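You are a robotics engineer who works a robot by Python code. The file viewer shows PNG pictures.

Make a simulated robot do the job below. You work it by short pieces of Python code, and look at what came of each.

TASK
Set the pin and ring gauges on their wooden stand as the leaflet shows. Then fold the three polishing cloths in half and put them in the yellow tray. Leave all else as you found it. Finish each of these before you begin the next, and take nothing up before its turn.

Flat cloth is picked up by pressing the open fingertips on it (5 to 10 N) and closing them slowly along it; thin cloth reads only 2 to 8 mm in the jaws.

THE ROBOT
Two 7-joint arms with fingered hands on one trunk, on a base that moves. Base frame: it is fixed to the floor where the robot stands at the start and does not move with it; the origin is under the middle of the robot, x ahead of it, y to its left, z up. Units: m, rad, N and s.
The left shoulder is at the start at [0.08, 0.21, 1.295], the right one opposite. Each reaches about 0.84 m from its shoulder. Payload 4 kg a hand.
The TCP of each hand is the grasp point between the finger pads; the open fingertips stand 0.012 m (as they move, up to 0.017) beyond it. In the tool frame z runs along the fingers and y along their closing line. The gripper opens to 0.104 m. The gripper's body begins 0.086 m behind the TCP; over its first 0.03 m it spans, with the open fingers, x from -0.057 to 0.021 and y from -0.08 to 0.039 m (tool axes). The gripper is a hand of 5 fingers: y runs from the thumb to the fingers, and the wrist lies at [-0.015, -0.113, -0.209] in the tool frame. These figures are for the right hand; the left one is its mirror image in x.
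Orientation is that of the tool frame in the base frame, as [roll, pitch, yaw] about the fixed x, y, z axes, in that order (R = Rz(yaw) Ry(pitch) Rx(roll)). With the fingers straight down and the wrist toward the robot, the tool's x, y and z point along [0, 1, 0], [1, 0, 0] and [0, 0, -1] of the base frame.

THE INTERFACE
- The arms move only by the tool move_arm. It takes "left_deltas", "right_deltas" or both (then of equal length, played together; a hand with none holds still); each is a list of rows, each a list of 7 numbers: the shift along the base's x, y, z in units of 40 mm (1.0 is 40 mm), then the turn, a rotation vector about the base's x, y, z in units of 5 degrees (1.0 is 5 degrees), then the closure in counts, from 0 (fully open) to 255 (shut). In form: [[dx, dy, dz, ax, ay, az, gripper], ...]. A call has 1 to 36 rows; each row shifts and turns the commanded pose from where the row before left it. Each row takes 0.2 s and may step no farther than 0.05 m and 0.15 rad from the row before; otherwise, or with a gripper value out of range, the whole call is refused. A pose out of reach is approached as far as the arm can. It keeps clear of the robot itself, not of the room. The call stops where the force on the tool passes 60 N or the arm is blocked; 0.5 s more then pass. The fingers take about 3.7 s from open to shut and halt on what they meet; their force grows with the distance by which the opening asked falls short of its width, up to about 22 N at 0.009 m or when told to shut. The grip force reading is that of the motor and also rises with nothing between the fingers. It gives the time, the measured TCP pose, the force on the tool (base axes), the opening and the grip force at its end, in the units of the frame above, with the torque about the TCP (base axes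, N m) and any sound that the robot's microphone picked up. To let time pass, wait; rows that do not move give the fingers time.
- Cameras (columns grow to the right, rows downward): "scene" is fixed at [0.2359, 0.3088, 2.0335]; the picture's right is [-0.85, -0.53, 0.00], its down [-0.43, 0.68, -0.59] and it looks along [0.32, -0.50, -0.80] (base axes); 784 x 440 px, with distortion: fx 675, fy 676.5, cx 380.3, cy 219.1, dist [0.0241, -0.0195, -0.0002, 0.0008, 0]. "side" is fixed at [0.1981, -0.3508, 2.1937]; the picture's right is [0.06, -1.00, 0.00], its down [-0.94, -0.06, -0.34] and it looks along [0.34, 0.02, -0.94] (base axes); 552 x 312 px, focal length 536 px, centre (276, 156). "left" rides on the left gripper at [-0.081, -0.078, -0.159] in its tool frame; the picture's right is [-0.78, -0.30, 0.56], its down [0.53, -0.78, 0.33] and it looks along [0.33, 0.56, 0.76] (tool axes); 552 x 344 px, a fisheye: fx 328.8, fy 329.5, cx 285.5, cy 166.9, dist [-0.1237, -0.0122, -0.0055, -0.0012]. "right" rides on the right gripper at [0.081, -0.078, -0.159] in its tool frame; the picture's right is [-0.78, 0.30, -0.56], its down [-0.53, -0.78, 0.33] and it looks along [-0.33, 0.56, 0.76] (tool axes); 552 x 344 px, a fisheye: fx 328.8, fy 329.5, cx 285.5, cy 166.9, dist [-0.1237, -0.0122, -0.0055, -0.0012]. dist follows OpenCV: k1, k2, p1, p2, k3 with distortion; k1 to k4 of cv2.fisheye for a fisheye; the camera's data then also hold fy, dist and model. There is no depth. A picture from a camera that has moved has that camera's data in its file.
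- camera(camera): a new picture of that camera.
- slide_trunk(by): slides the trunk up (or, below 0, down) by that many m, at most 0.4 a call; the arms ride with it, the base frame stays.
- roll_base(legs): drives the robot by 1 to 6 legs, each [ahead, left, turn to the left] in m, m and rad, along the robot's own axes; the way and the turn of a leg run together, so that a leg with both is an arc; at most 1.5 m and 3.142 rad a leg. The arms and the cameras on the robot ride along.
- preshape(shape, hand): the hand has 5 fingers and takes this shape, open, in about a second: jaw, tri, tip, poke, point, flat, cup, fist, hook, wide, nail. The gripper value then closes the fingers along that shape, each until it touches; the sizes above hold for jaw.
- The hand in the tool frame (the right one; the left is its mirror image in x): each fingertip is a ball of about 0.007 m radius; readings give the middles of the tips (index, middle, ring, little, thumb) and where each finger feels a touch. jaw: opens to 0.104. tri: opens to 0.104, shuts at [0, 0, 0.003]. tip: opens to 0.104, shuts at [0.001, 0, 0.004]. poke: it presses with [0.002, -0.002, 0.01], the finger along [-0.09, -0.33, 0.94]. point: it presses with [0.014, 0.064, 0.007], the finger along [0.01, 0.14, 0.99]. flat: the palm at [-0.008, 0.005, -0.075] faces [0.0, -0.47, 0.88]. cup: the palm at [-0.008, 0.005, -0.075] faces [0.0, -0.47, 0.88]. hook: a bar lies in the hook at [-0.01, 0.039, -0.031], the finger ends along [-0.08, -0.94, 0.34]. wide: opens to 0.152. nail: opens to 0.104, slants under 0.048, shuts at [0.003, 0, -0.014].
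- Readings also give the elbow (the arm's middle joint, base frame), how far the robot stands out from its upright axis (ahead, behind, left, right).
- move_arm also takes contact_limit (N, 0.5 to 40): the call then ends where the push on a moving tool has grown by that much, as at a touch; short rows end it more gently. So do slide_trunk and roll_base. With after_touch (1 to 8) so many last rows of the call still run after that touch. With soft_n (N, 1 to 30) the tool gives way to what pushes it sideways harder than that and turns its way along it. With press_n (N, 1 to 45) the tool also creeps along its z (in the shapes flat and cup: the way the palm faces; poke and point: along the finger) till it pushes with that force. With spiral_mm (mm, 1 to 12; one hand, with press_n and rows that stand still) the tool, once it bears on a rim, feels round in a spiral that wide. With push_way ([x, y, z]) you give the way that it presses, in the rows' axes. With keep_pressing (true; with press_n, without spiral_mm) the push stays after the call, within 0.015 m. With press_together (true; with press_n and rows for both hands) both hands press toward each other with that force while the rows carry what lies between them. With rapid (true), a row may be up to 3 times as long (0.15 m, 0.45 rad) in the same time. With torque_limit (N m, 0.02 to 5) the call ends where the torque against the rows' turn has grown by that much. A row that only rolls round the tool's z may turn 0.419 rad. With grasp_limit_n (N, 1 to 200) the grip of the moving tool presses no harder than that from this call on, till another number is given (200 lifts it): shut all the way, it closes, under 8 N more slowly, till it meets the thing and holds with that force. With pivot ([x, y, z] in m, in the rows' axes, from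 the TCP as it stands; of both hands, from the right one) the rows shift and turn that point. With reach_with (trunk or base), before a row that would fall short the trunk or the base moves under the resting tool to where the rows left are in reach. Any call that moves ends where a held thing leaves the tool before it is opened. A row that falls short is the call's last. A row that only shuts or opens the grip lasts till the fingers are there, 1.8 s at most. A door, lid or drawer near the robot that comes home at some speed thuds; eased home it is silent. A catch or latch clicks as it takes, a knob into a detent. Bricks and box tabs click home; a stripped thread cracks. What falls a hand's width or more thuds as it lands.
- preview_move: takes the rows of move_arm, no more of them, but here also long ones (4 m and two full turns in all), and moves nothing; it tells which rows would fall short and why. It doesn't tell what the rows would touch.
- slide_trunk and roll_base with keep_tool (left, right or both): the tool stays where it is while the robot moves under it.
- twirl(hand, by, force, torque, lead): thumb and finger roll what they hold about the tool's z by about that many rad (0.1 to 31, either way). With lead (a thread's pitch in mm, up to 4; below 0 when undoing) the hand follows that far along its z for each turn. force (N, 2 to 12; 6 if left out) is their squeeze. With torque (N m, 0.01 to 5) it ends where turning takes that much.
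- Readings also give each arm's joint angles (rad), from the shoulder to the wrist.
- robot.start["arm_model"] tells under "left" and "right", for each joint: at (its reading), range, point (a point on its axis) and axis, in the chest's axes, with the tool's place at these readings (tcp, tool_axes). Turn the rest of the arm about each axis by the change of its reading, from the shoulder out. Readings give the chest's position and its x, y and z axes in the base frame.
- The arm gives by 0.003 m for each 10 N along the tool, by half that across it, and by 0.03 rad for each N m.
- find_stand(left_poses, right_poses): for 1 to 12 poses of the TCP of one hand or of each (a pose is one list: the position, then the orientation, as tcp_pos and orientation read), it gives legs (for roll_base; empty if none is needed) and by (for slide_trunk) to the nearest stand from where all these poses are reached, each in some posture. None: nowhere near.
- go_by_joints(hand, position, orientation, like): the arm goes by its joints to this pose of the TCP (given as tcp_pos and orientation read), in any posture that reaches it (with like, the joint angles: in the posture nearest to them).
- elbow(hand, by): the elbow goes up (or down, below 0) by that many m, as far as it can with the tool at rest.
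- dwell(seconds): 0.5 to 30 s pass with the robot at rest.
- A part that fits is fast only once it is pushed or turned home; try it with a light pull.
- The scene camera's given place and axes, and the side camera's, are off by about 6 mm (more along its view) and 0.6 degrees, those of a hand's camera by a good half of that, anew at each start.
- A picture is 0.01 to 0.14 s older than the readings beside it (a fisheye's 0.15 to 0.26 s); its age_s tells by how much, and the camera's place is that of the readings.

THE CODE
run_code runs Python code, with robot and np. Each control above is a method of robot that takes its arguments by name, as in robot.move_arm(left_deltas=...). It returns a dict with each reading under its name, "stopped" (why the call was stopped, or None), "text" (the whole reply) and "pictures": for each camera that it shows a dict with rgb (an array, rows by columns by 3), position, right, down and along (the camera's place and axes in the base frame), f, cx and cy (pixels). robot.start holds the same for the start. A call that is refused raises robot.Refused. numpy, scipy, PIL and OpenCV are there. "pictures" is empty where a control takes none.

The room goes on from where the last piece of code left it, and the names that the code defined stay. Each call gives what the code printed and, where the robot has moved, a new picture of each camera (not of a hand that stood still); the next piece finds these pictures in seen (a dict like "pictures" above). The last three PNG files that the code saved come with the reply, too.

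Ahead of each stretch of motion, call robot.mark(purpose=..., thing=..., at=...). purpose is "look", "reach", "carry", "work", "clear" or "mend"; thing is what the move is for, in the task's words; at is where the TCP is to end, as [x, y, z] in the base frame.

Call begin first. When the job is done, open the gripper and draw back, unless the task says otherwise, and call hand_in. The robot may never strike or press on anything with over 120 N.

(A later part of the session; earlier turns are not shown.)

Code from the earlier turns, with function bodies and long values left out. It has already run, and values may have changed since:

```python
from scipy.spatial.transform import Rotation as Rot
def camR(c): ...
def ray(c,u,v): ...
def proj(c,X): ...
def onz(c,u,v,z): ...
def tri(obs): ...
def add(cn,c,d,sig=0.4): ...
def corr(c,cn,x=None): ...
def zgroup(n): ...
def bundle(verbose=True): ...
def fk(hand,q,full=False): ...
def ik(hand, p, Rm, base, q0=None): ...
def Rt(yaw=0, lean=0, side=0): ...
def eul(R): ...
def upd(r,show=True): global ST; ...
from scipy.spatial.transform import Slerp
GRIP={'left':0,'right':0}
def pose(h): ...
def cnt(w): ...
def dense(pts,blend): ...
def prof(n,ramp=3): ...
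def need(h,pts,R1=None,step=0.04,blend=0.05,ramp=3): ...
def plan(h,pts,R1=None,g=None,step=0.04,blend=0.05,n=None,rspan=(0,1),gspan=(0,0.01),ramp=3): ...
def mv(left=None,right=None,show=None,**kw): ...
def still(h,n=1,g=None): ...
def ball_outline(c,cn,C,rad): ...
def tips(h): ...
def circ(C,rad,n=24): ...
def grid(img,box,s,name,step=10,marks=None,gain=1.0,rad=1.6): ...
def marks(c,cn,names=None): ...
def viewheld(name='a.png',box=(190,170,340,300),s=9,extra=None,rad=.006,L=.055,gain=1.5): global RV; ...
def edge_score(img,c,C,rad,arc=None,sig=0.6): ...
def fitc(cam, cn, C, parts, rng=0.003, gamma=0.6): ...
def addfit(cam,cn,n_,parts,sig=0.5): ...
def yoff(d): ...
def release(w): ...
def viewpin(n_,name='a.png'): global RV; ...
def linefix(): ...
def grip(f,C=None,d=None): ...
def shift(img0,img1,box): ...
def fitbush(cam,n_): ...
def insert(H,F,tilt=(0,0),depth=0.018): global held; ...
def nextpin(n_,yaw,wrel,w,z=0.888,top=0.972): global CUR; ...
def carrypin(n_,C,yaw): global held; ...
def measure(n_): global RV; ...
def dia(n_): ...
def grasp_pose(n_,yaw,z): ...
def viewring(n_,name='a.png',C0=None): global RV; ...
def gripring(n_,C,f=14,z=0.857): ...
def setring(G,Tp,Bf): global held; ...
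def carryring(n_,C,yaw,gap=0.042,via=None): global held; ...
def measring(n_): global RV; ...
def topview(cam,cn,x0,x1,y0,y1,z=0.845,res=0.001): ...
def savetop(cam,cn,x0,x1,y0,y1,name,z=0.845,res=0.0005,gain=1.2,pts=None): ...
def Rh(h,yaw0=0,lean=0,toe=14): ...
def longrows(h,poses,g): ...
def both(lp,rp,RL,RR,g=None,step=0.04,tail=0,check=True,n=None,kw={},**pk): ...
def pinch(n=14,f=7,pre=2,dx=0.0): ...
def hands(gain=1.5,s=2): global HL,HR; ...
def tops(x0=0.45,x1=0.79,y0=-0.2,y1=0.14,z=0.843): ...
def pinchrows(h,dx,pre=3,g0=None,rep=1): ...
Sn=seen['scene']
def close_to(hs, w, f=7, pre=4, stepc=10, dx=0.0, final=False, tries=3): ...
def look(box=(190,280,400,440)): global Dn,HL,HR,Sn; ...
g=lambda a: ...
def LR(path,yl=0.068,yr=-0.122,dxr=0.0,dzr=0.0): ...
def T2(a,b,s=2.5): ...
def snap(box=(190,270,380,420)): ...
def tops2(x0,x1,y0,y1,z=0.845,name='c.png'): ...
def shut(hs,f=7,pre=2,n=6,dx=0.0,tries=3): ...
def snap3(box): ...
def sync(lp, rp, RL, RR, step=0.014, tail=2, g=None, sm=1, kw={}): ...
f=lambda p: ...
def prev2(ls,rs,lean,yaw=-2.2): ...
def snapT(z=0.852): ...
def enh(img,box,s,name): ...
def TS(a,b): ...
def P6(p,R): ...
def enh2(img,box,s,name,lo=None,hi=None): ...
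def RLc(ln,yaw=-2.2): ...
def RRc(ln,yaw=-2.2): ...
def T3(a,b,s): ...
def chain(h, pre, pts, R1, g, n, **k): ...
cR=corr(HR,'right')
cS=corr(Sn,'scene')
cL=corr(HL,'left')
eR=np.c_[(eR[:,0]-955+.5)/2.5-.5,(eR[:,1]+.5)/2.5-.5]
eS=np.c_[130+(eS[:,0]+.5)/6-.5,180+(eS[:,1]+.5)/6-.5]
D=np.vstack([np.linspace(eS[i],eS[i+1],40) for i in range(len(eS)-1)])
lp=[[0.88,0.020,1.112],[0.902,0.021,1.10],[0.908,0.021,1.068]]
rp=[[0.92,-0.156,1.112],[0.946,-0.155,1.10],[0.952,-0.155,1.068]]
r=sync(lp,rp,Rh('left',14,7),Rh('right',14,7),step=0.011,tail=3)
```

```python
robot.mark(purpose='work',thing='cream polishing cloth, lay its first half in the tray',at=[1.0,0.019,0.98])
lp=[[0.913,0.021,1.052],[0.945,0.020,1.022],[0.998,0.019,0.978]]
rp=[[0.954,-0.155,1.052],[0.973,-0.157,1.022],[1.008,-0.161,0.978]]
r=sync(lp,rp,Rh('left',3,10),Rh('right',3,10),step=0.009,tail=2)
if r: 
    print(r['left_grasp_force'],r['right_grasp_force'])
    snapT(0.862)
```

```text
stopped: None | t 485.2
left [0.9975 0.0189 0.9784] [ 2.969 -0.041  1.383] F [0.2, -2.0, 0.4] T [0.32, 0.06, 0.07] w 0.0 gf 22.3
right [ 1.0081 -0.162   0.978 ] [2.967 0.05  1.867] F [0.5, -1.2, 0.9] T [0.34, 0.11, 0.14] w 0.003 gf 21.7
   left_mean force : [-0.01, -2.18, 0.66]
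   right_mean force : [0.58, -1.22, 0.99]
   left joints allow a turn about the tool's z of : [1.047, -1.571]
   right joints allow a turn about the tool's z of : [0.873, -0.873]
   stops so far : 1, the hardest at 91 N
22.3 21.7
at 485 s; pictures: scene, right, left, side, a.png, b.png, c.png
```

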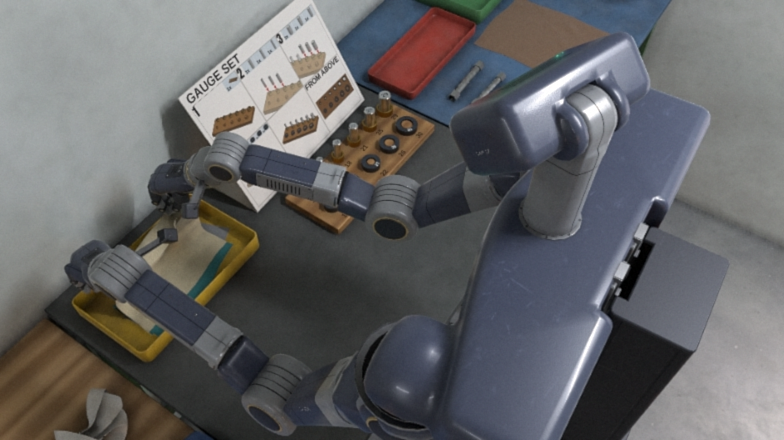

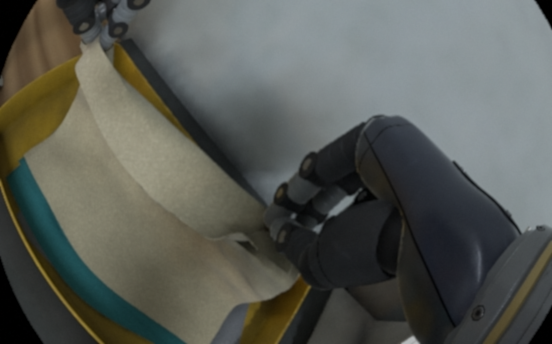

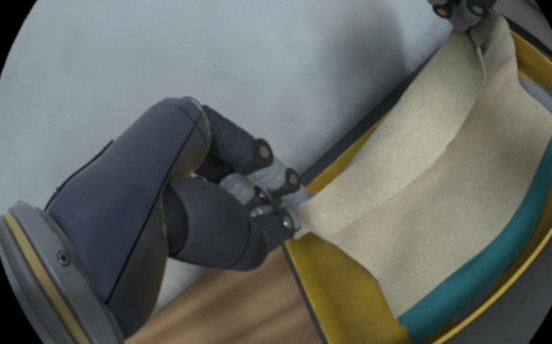

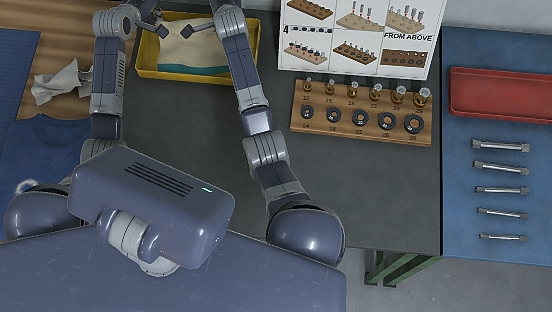

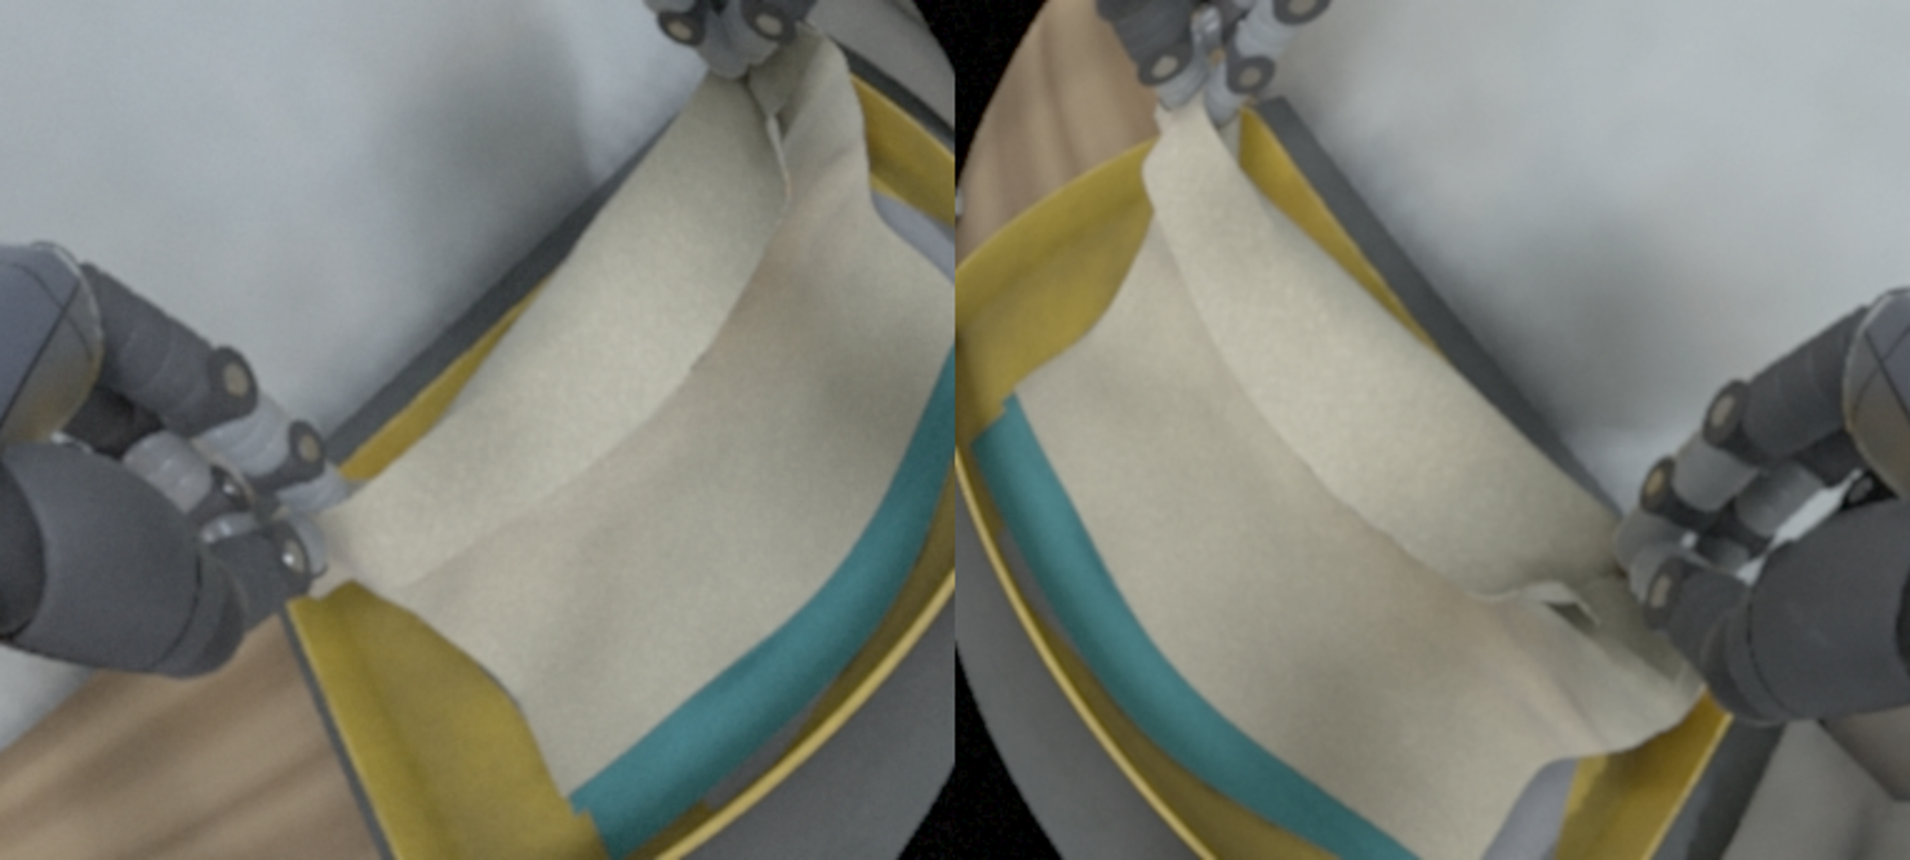

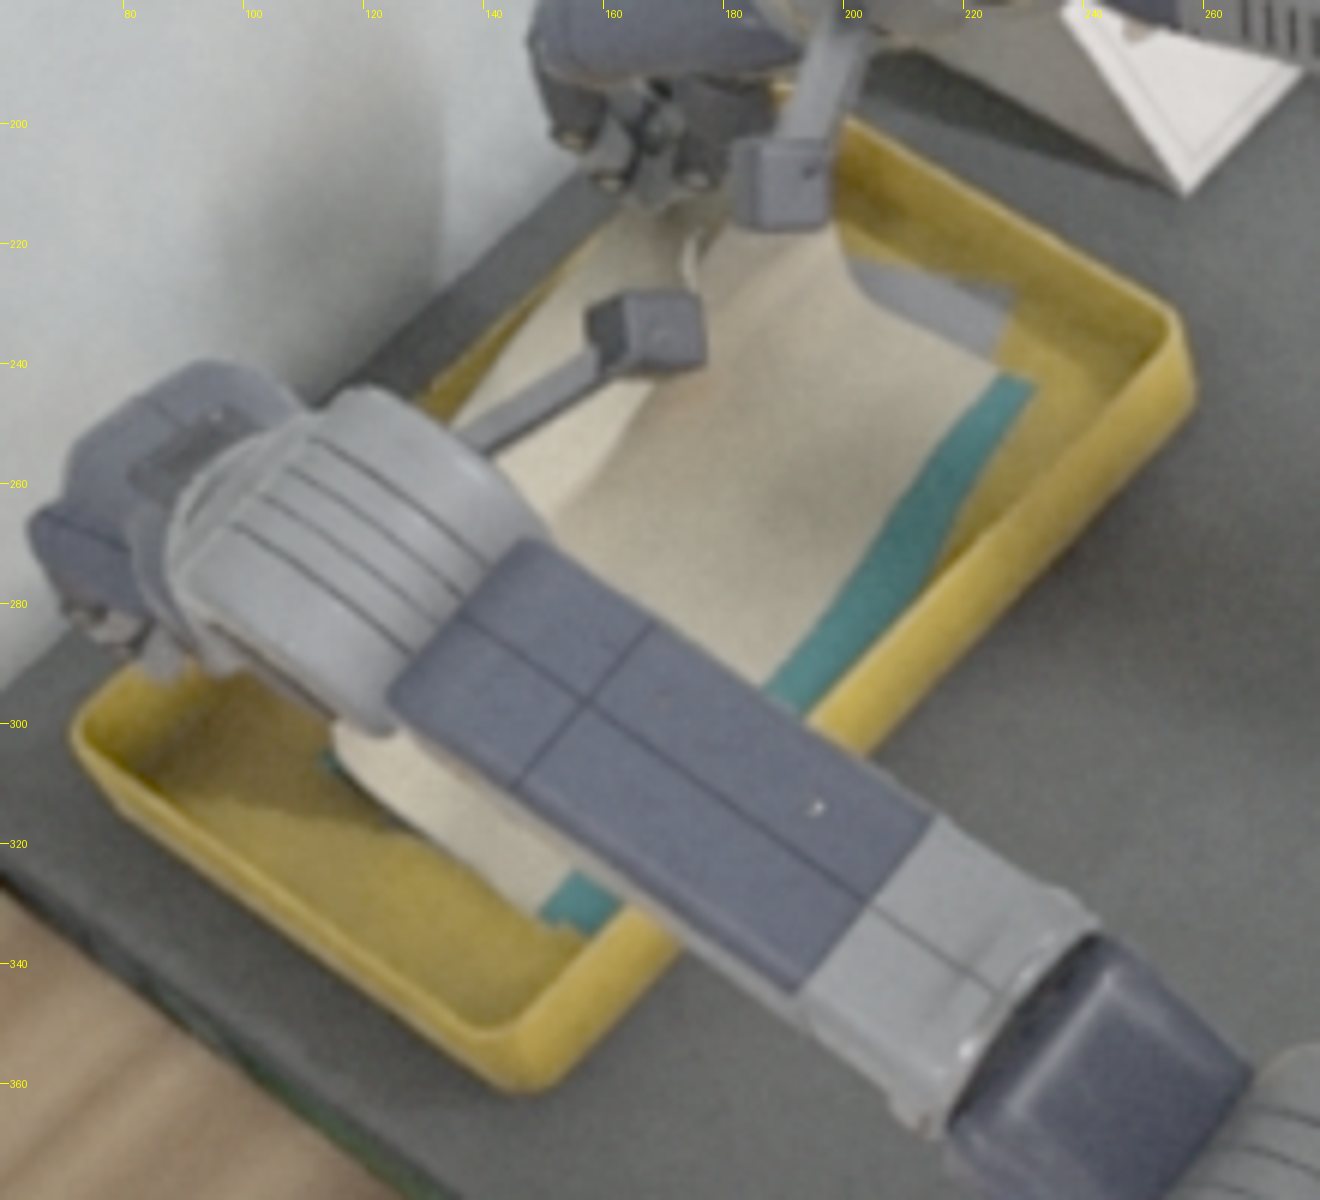

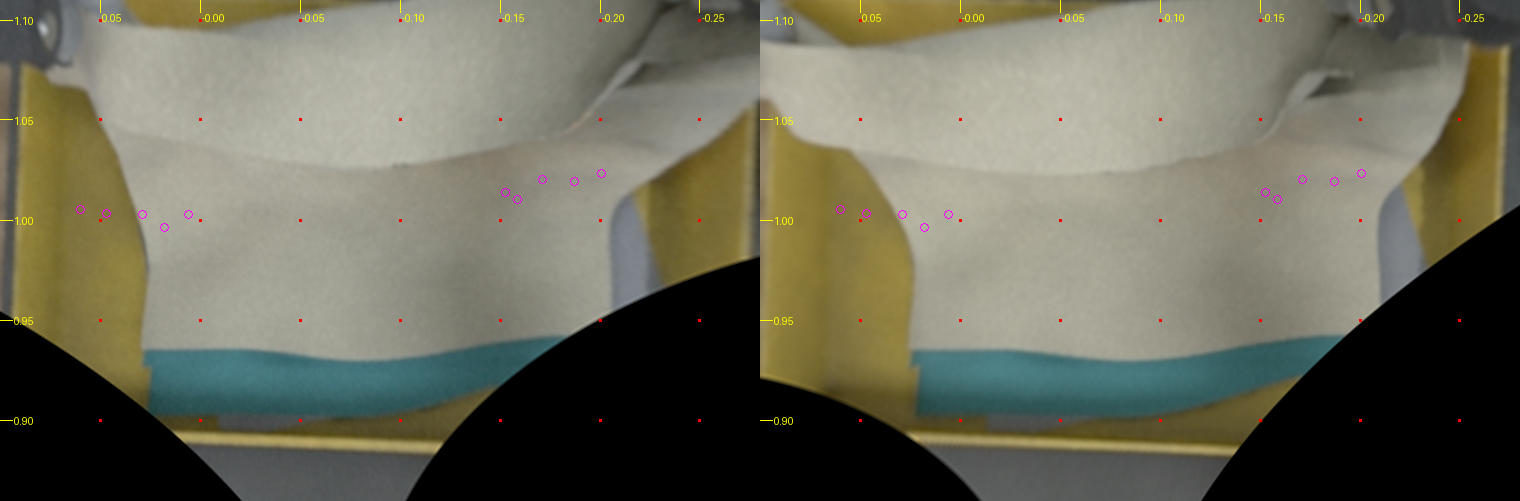

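```python
robot.mark(purpose='work',thing='cream polishing cloth, fold it in half',at=[0.975,0.016,0.918])
def seq2(steps,step=0.009,tail=2):
    # several sync legs with their own end orientations, played as one call
    pl,Rl=pose('left'); pr,Rr=pose('right')
    A=np.array([pl]+[s[0] for s in steps]); B=np.array([pr]+[s[1] for s in steps])
    RA=Rot.from_matrix([Rl]+[s[2] for s in steps]); RB=Rot.from_matrix([Rr]+[s[3] for s in steps])
    d=np.maximum(np.linalg.norm(np.diff(A,axis=0),axis=1),np.linalg.norm(np.diff(B,axis=0),axis=1)); s=np.r_[0,np.cumsum(d)]
    n=int(np.ceil(s[-1]/step))+2; u=prof(n,2)*s[-1]; u[-1]=s[-1]; u=np.clip(u,0,s[-1])
    out=[]
    for h,W,RR in (('left',A,RA),('right',B,RB)):
        P=np.array([np.interp(u,s,W[:,k]) for k in range(3)]).T
        Q=np.r_[[W[0]],P]; P[:-1]=0.25*Q[:-2]+0.5*Q[1:-1]+0.25*Q[2:]
        Rs=Slerp(s,RR)(np.r_[0,u])
        rv=(Rs[1:]*Rs[:-1].inv()).as_rotvec()
        out.append(np.c_[np.diff(np.r_[[W[0]],P],axis=0)/0.04,rv/np.radians(5),np.full(n,GRIP[h])].tolist()+still(h,tail))
    return out
S=[([1.036,0.017,0.946],[1.042,-0.164,0.946],Rh('left',1,13),Rh('right',1,13)),
   ([1.015,0.016,0.938],[1.022,-0.165,0.938],Rh('left',1,10),Rh('right',1,10)),
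   ([0.990,0.016,0.928],[0.997,-0.165,0.928],Rh('left',1,6),Rh('right',1,6)),
   ([0.972,0.016,0.917],[0.979,-0.165,0.917],Rh('left',1,3),Rh('right',1,3))]
ll,rr=seq2(S)
print(len(ll)); print(robot.preview_move(left_deltas=ll,right_deltas=rr)['text'])
```

```text
18
every row is in reach
left fingertips at the last pose, as now bent (base frame): [[0.977, 0.003, 0.912], [0.977, 0.026, 0.914], [0.978, 0.043, 0.916], [0.983, 0.056, 0.929], [0.971, 0.014, 0.916]]
right fingertips at the last pose, as now bent (base frame): [[0.985, -0.156, 0.914], [0.989, -0.173, 0.914], [0.989, -0.19, 0.918], [0.994, -0.204, 0.93], [0.981, -0.162, 0.918]]
at 485 s; pictures: scene, side
```

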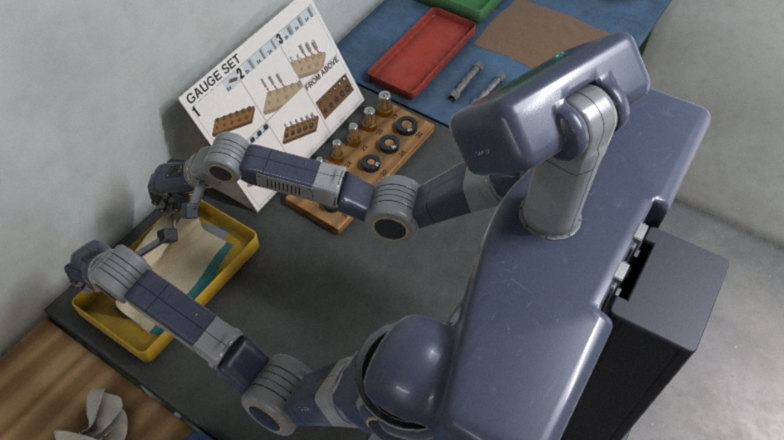

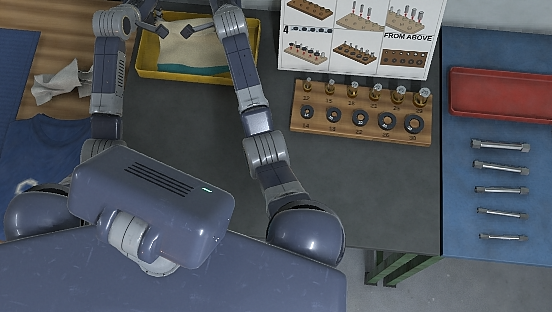

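```python
r=mv(ll,rr)
print(r['left_grasp_force'],r['right_grasp_force'])
snapT(0.865)
```

```text
stopped: None | t 488.9
left [0.972  0.0155 0.9163] [ 3.093 -0.011  1.341] F [-0.5, -1.4, 1.0] T [0.2, -0.08, 0.15] w 0.0 gf 22.0
right [ 0.9789 -0.1646  0.9175] [3.089 0.009 1.83 ] F [0.2, -1.2, 0.4] T [0.35, 0.09, 0.02] w 0.003 gf 22.1
   left_mean force : [-0.49, -1.33, 1.06]
   right_mean force : [0.3, -1.24, 0.76]
   left joints allow a turn about the tool's z of : [0.873, -1.571]
   right joints allow a turn about the tool's z of : [0.873, -0.698]
   stops so far : 1, the hardest at 91 N
22.0 22.1
at 489 s; pictures: scene, right, left, side, a.png, b.png, c.png
```

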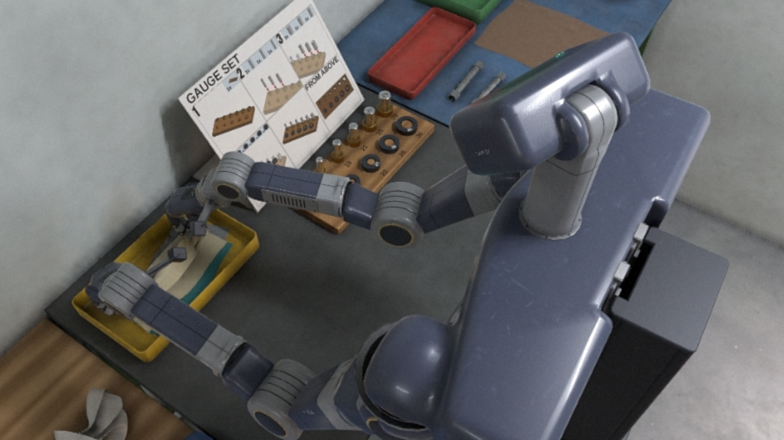

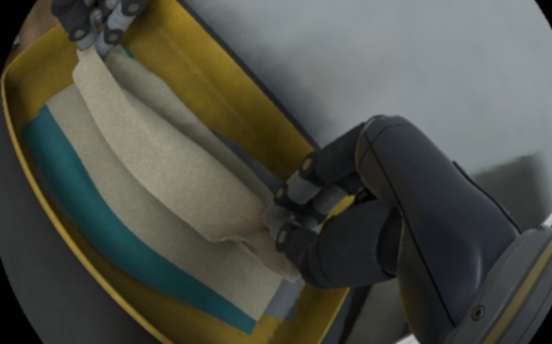

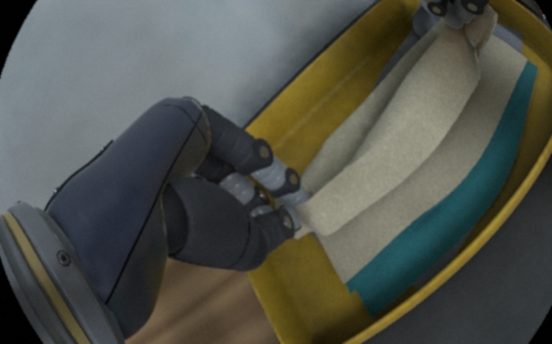

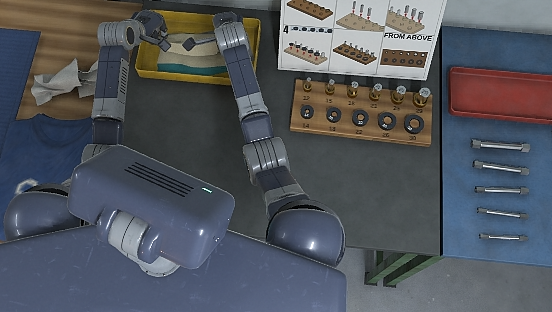

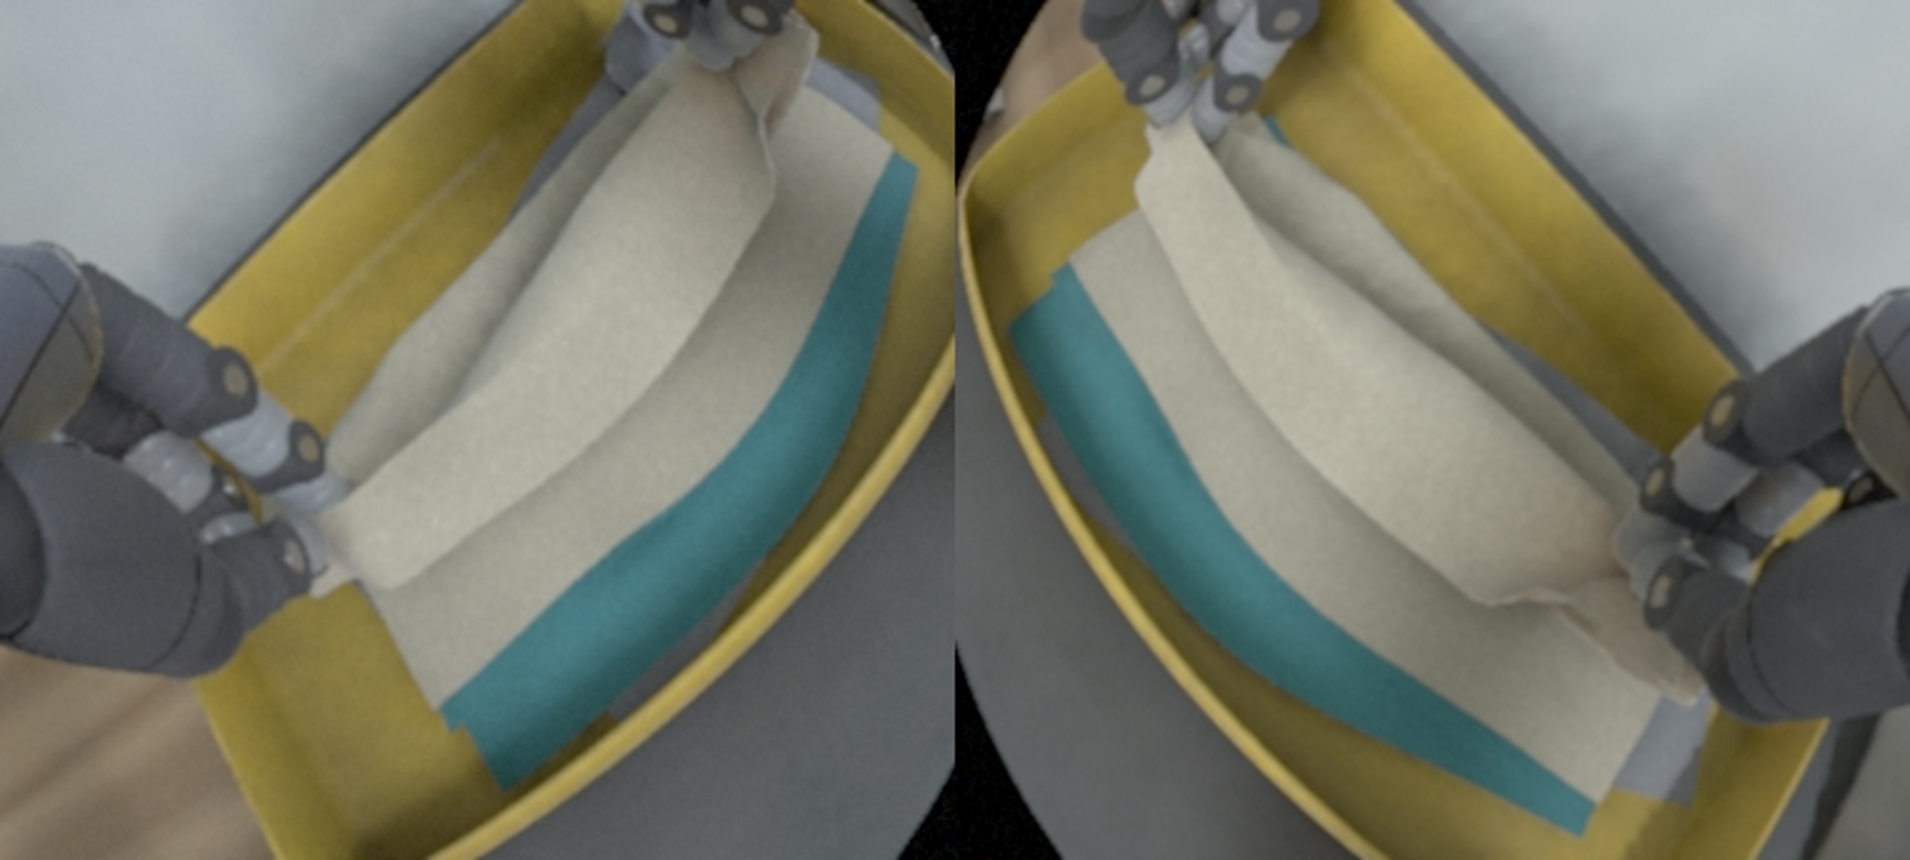

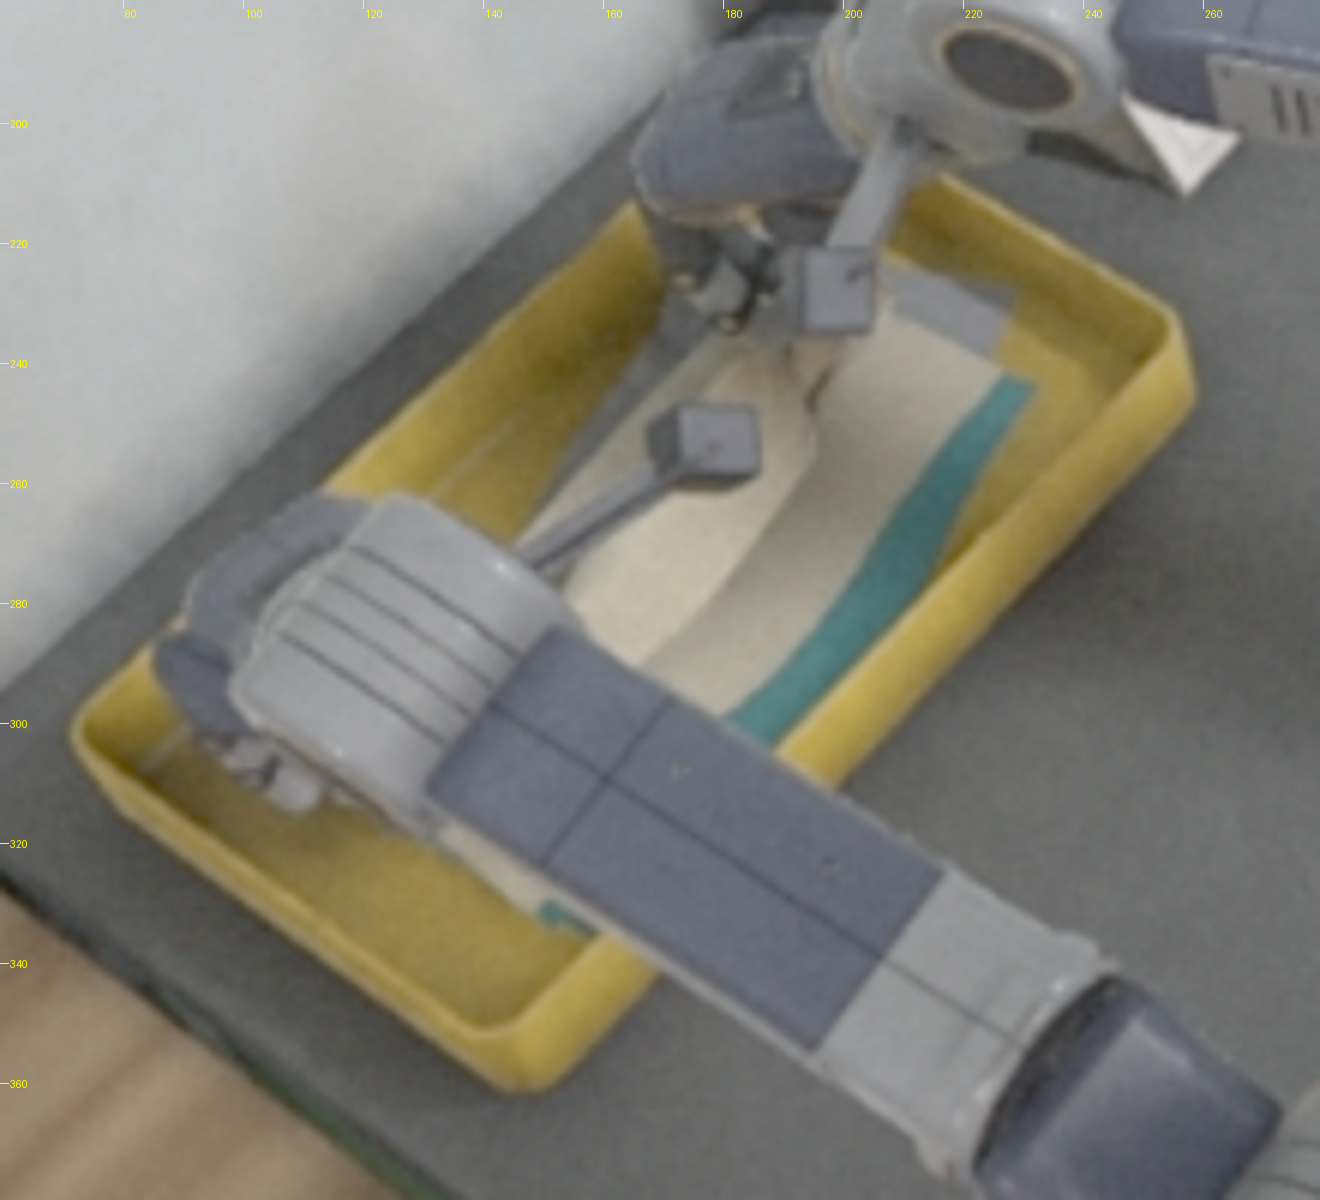

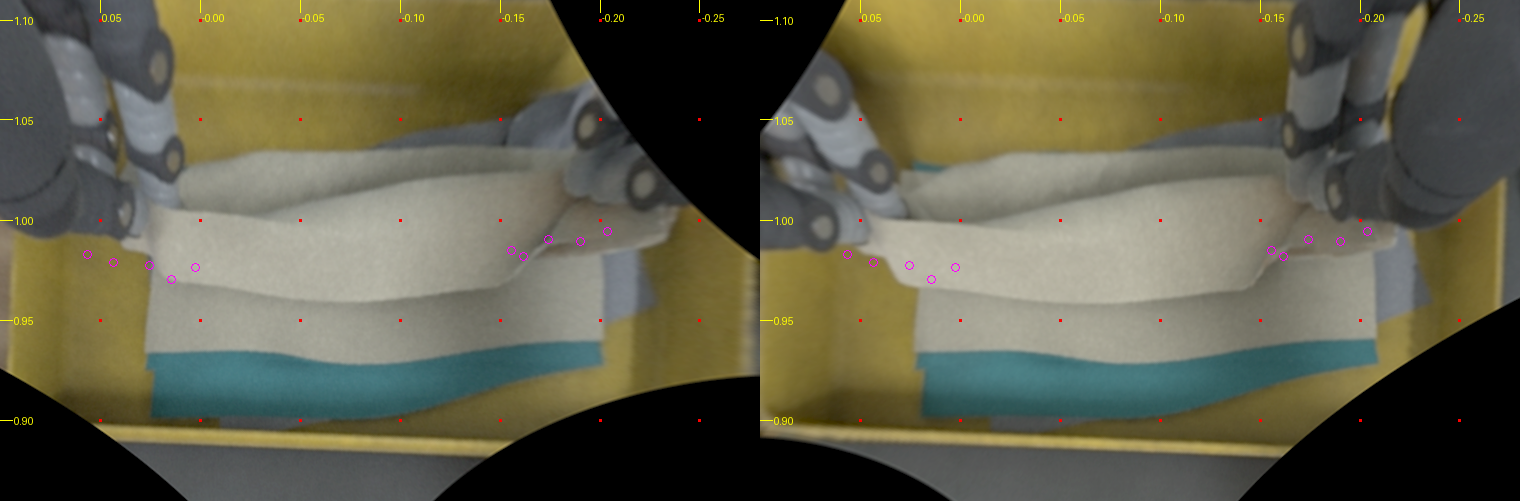

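```python
for n,a,b in [('flapL',(395,588),(1137,185)),('flapR',(775,190),(1490,603)),('cornerL',(315,597),(1147,130)),('cornerR',(817,40),(1695,700)),('lowL',(440,710),(1068,263)),('lowR',(893,152),(1597,803)),('kink',(762,120),(1560,597)),('foldL',(395,348),(1365,200))]:
    print(n,TS(a,b))
```

```text
flapL (array([0.9537, 0.0071, 0.8991]), array([1.07, 0.97]))
flapR (array([ 0.9608, -0.1427,  0.8807]), array([0.69, 0.74]))
cornerL (array([0.9693, 0.0272, 0.8944]), array([0.03, 0.04]))
cornerR (array([ 0.9729, -0.2017,  0.894 ]), array([1.72, 1.95]))
lowL (array([0.9392, 0.0331, 0.8447]), array([0.02, 0.02]))
lowR (array([ 0.9502, -0.2219,  0.8356]), array([0.12, 0.12]))
kink (array([ 0.9685, -0.1525,  0.897 ]), array([0.25, 0.27]))
foldL (array([ 1.0321, -0.029 ,  0.8675]), array([1.25, 1.23]))
at 489 s; pictures: none, as the robot has not moved
```

```python
robot.mark(purpose='work',thing='cream polishing cloth, edge onto edge',at=[0.958,0.015,0.877])
S=[([0.952,0.0155,0.905],[0.958,-0.167,0.906],Rh('left',1,1),Rh('right',1,1)),
   ([0.943,0.0155,0.893],[0.949,-0.168,0.894],Rh('left',1,0),Rh('right',1,0)),
   ([0.944,0.0155,0.882],[0.950,-0.168,0.884],Rh('left',1,0),Rh('right',1,0)),
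   ([0.957,0.0150,0.875],[0.963,-0.168,0.877],Rh('left',1,0),Rh('right',1,0))]
ll,rr=seq2(S,step=0.006)
t=robot.preview_move(left_deltas=ll,right_deltas=rr)['text']; print(t)
if t.startswith('every row'):
    r=mv(ll,rr)
    snapT(0.862)
```

```text
every row is in reach
left fingertips at the last pose, as now bent (base frame): [[0.961, 0.003, 0.871], [0.962, 0.025, 0.873], [0.963, 0.043, 0.875], [0.968, 0.056, 0.888], [0.955, 0.014, 0.875]]
right fingertips at the last pose, as now bent (base frame): [[0.969, -0.159, 0.873], [0.973, -0.177, 0.873], [0.973, -0.193, 0.877], [0.979, -0.207, 0.889], [0.965, -0.165, 0.879]]
stopped: None | t 492.5
left [0.9565 0.0149 0.876 ] [-3.142  0.003  1.349] F [-0.3, 0.3, 0.8] T [-0.06, 0.13, 0.1] w 0.0 gf 22.3
right [ 0.9626 -0.1684  0.8771] [3.14  0.002 1.836] F [1.3, 0.3, 0.5] T [0.03, 0.1, 0.1] w 0.0029 gf 22.4
   left_mean force : [-0.38, 0.27, 0.76]
   right_mean force : [1.37, 0.13, 0.59]
   left joints allow a turn about the tool's z of : [0.873, -1.571]
   right joints allow a turn about the tool's z of : [0.698, -0.698]
   stops so far : 1, the hardest at 91 N
at 493 s; pictures: scene, right, left, side, a.png, b.png, c.png
```

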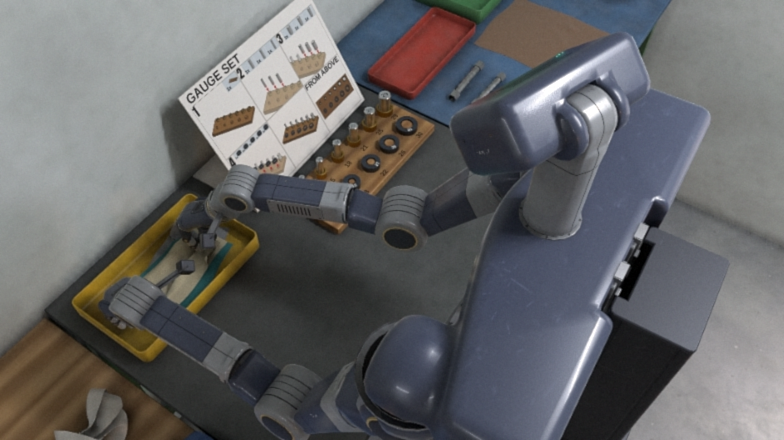

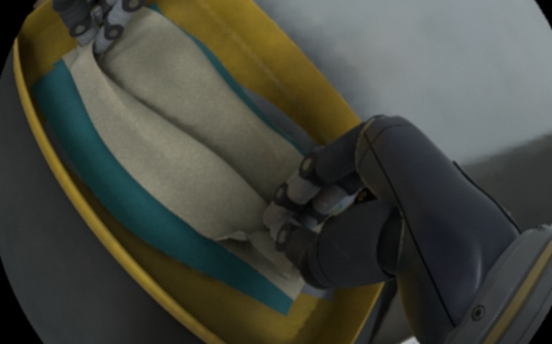

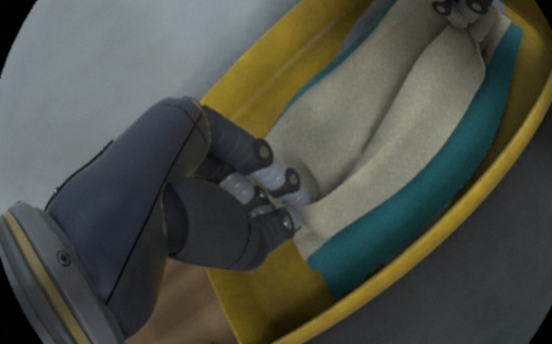

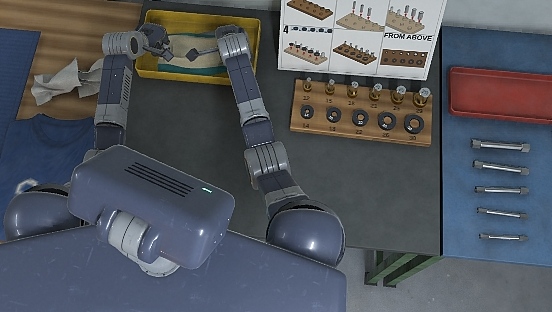

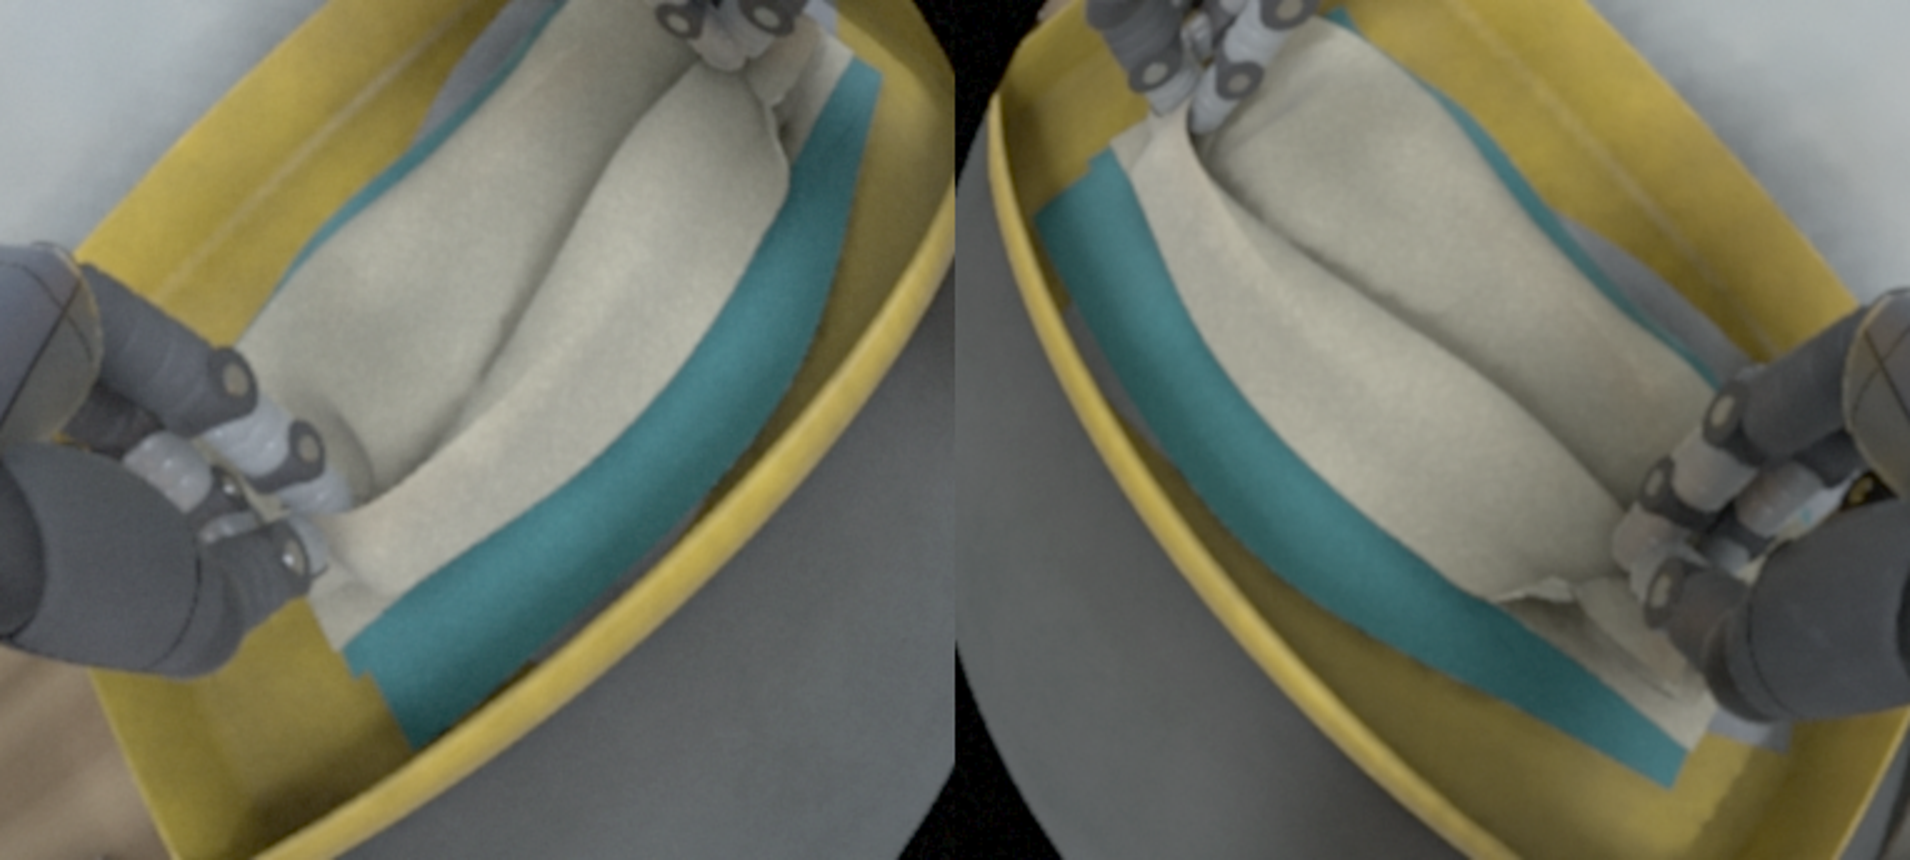

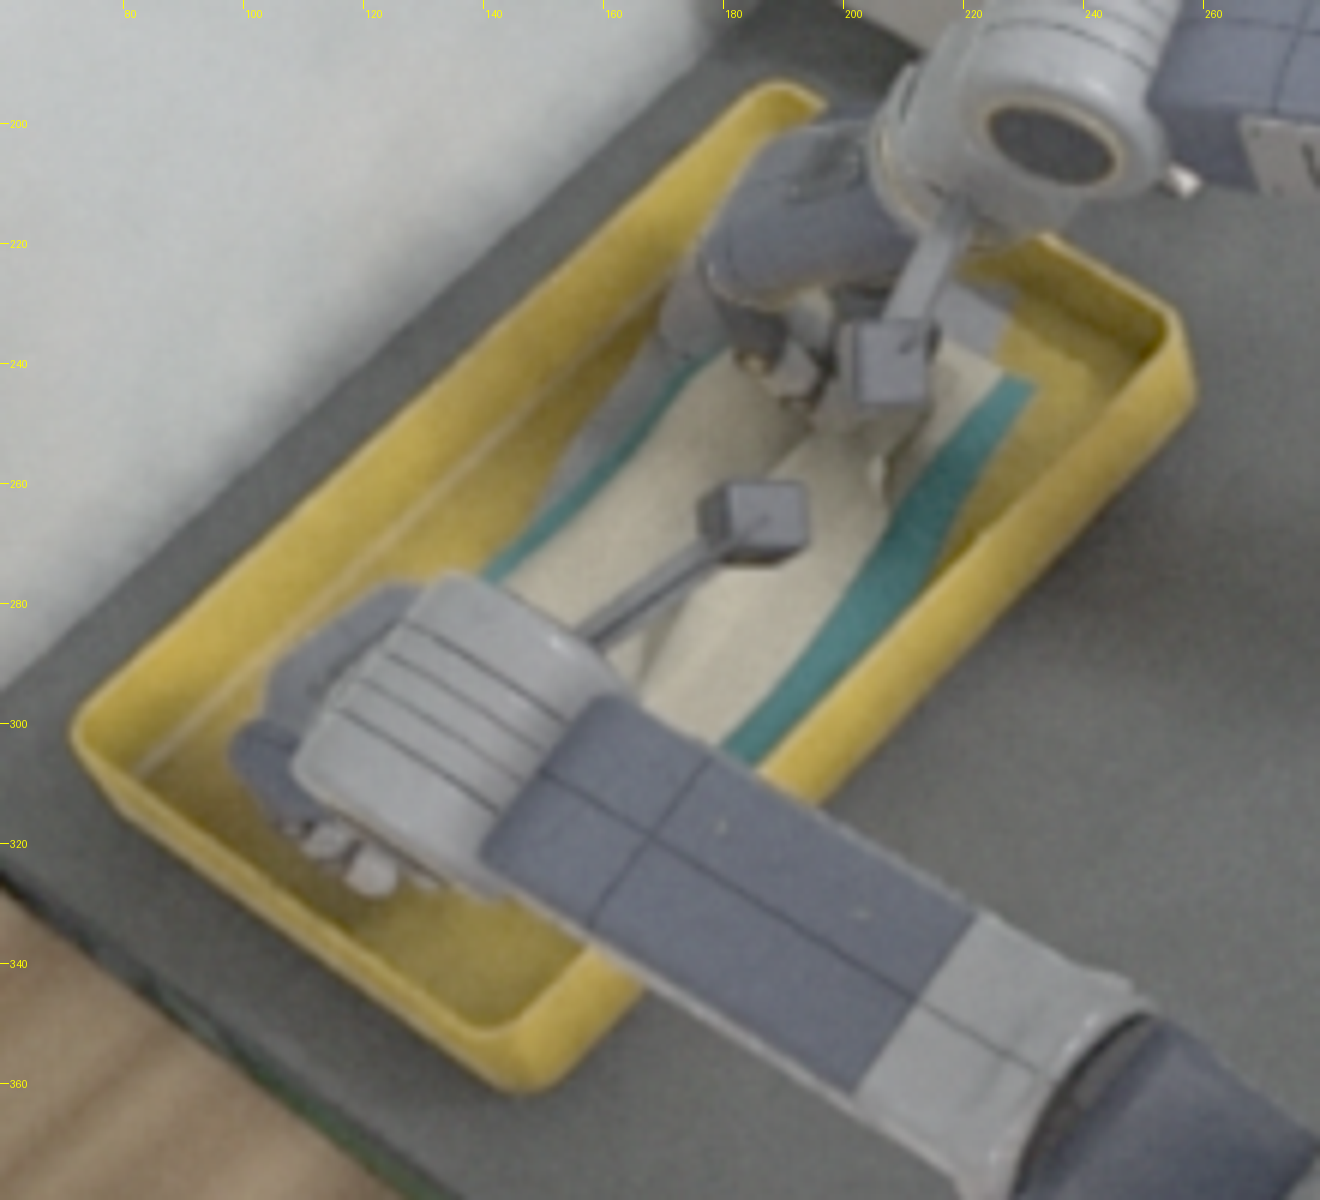

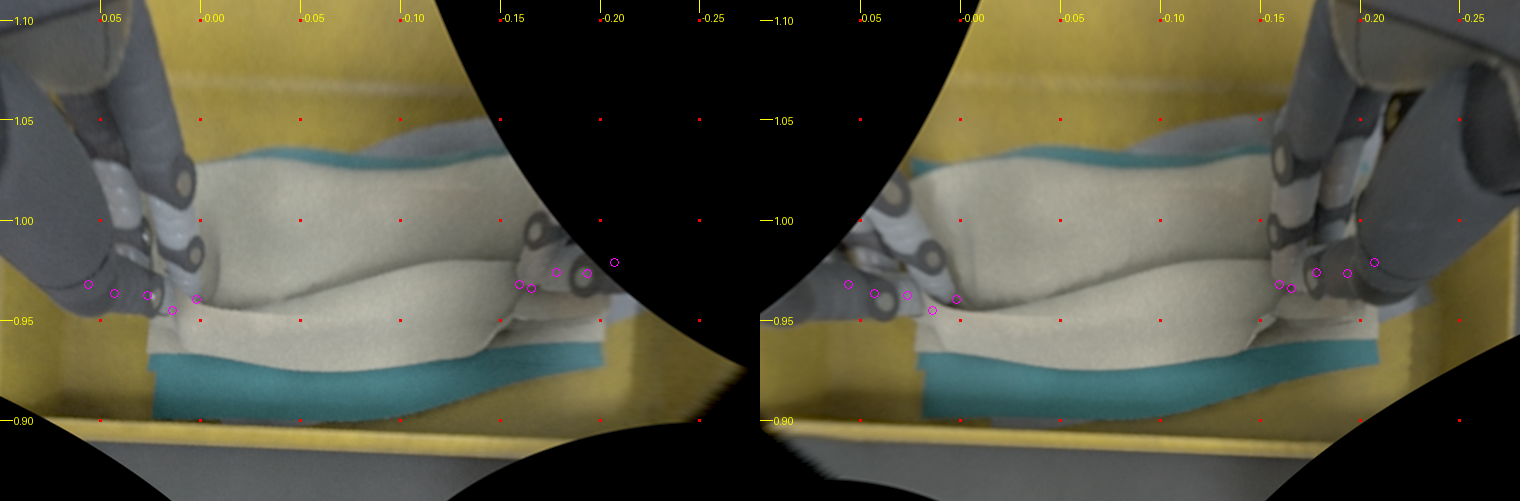

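```python
robot.mark(purpose='clear',thing='cream polishing cloth, let go',at=[0.972,0.015,0.925])
rows=[[0.05,0,0.0,0,0,0,225],[0.09,0,0.02,0,0,0,205],[0.09,0,0.03,0,0,0,190],[0.08,0,0.04,0,0,0,180],[0.05,0,0.08,0,0,0,180],[0.02,0,0.18,0,0,0,180],[0,0,0.3,0,0,0,180],[0,0,0.35,0,0,0,180],[0,0,0.2,0,0,0,180]]
t=robot.preview_move(left_deltas=rows,right_deltas=rows)['text']; print(t)
if t.startswith('every row'):
    r=mv(rows,[list(x) for x in rows])
    snapT(0.862)
```

```text
every row is in reach
left fingertips at the last pose, as now bent (base frame): [[0.976, 0.003, 0.919], [0.978, 0.026, 0.921], [0.978, 0.043, 0.923], [0.983, 0.056, 0.936], [0.971, 0.014, 0.923]]
right fingertips at the last pose, as now bent (base frame): [[0.984, -0.159, 0.921], [0.989, -0.177, 0.921], [0.988, -0.193, 0.925], [0.994, -0.207, 0.937], [0.98, -0.165, 0.927]]
stopped: None | t 495.0
left [0.9716 0.0154 0.9238] [-3.142  0.003  1.349] F [0.4, -1.2, -0.6] T [0.18, 0.05, 0.0] w 0.0313 gf 0.1
right [ 0.978  -0.1687  0.9255] [3.14  0.002 1.836] F [1.1, 0.1, 0.5] T [0.12, 0.29, -0.07] w 0.03 gf 0.0
   left joints allow a turn about the tool's z of : [0.873, -1.571]
   right joints allow a turn about the tool's z of : [0.698, -0.698]
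   stops so far : 1, the hardest at 91 N
at 495 s; pictures: scene, right, left, side, a.png, b.png, c.png
```

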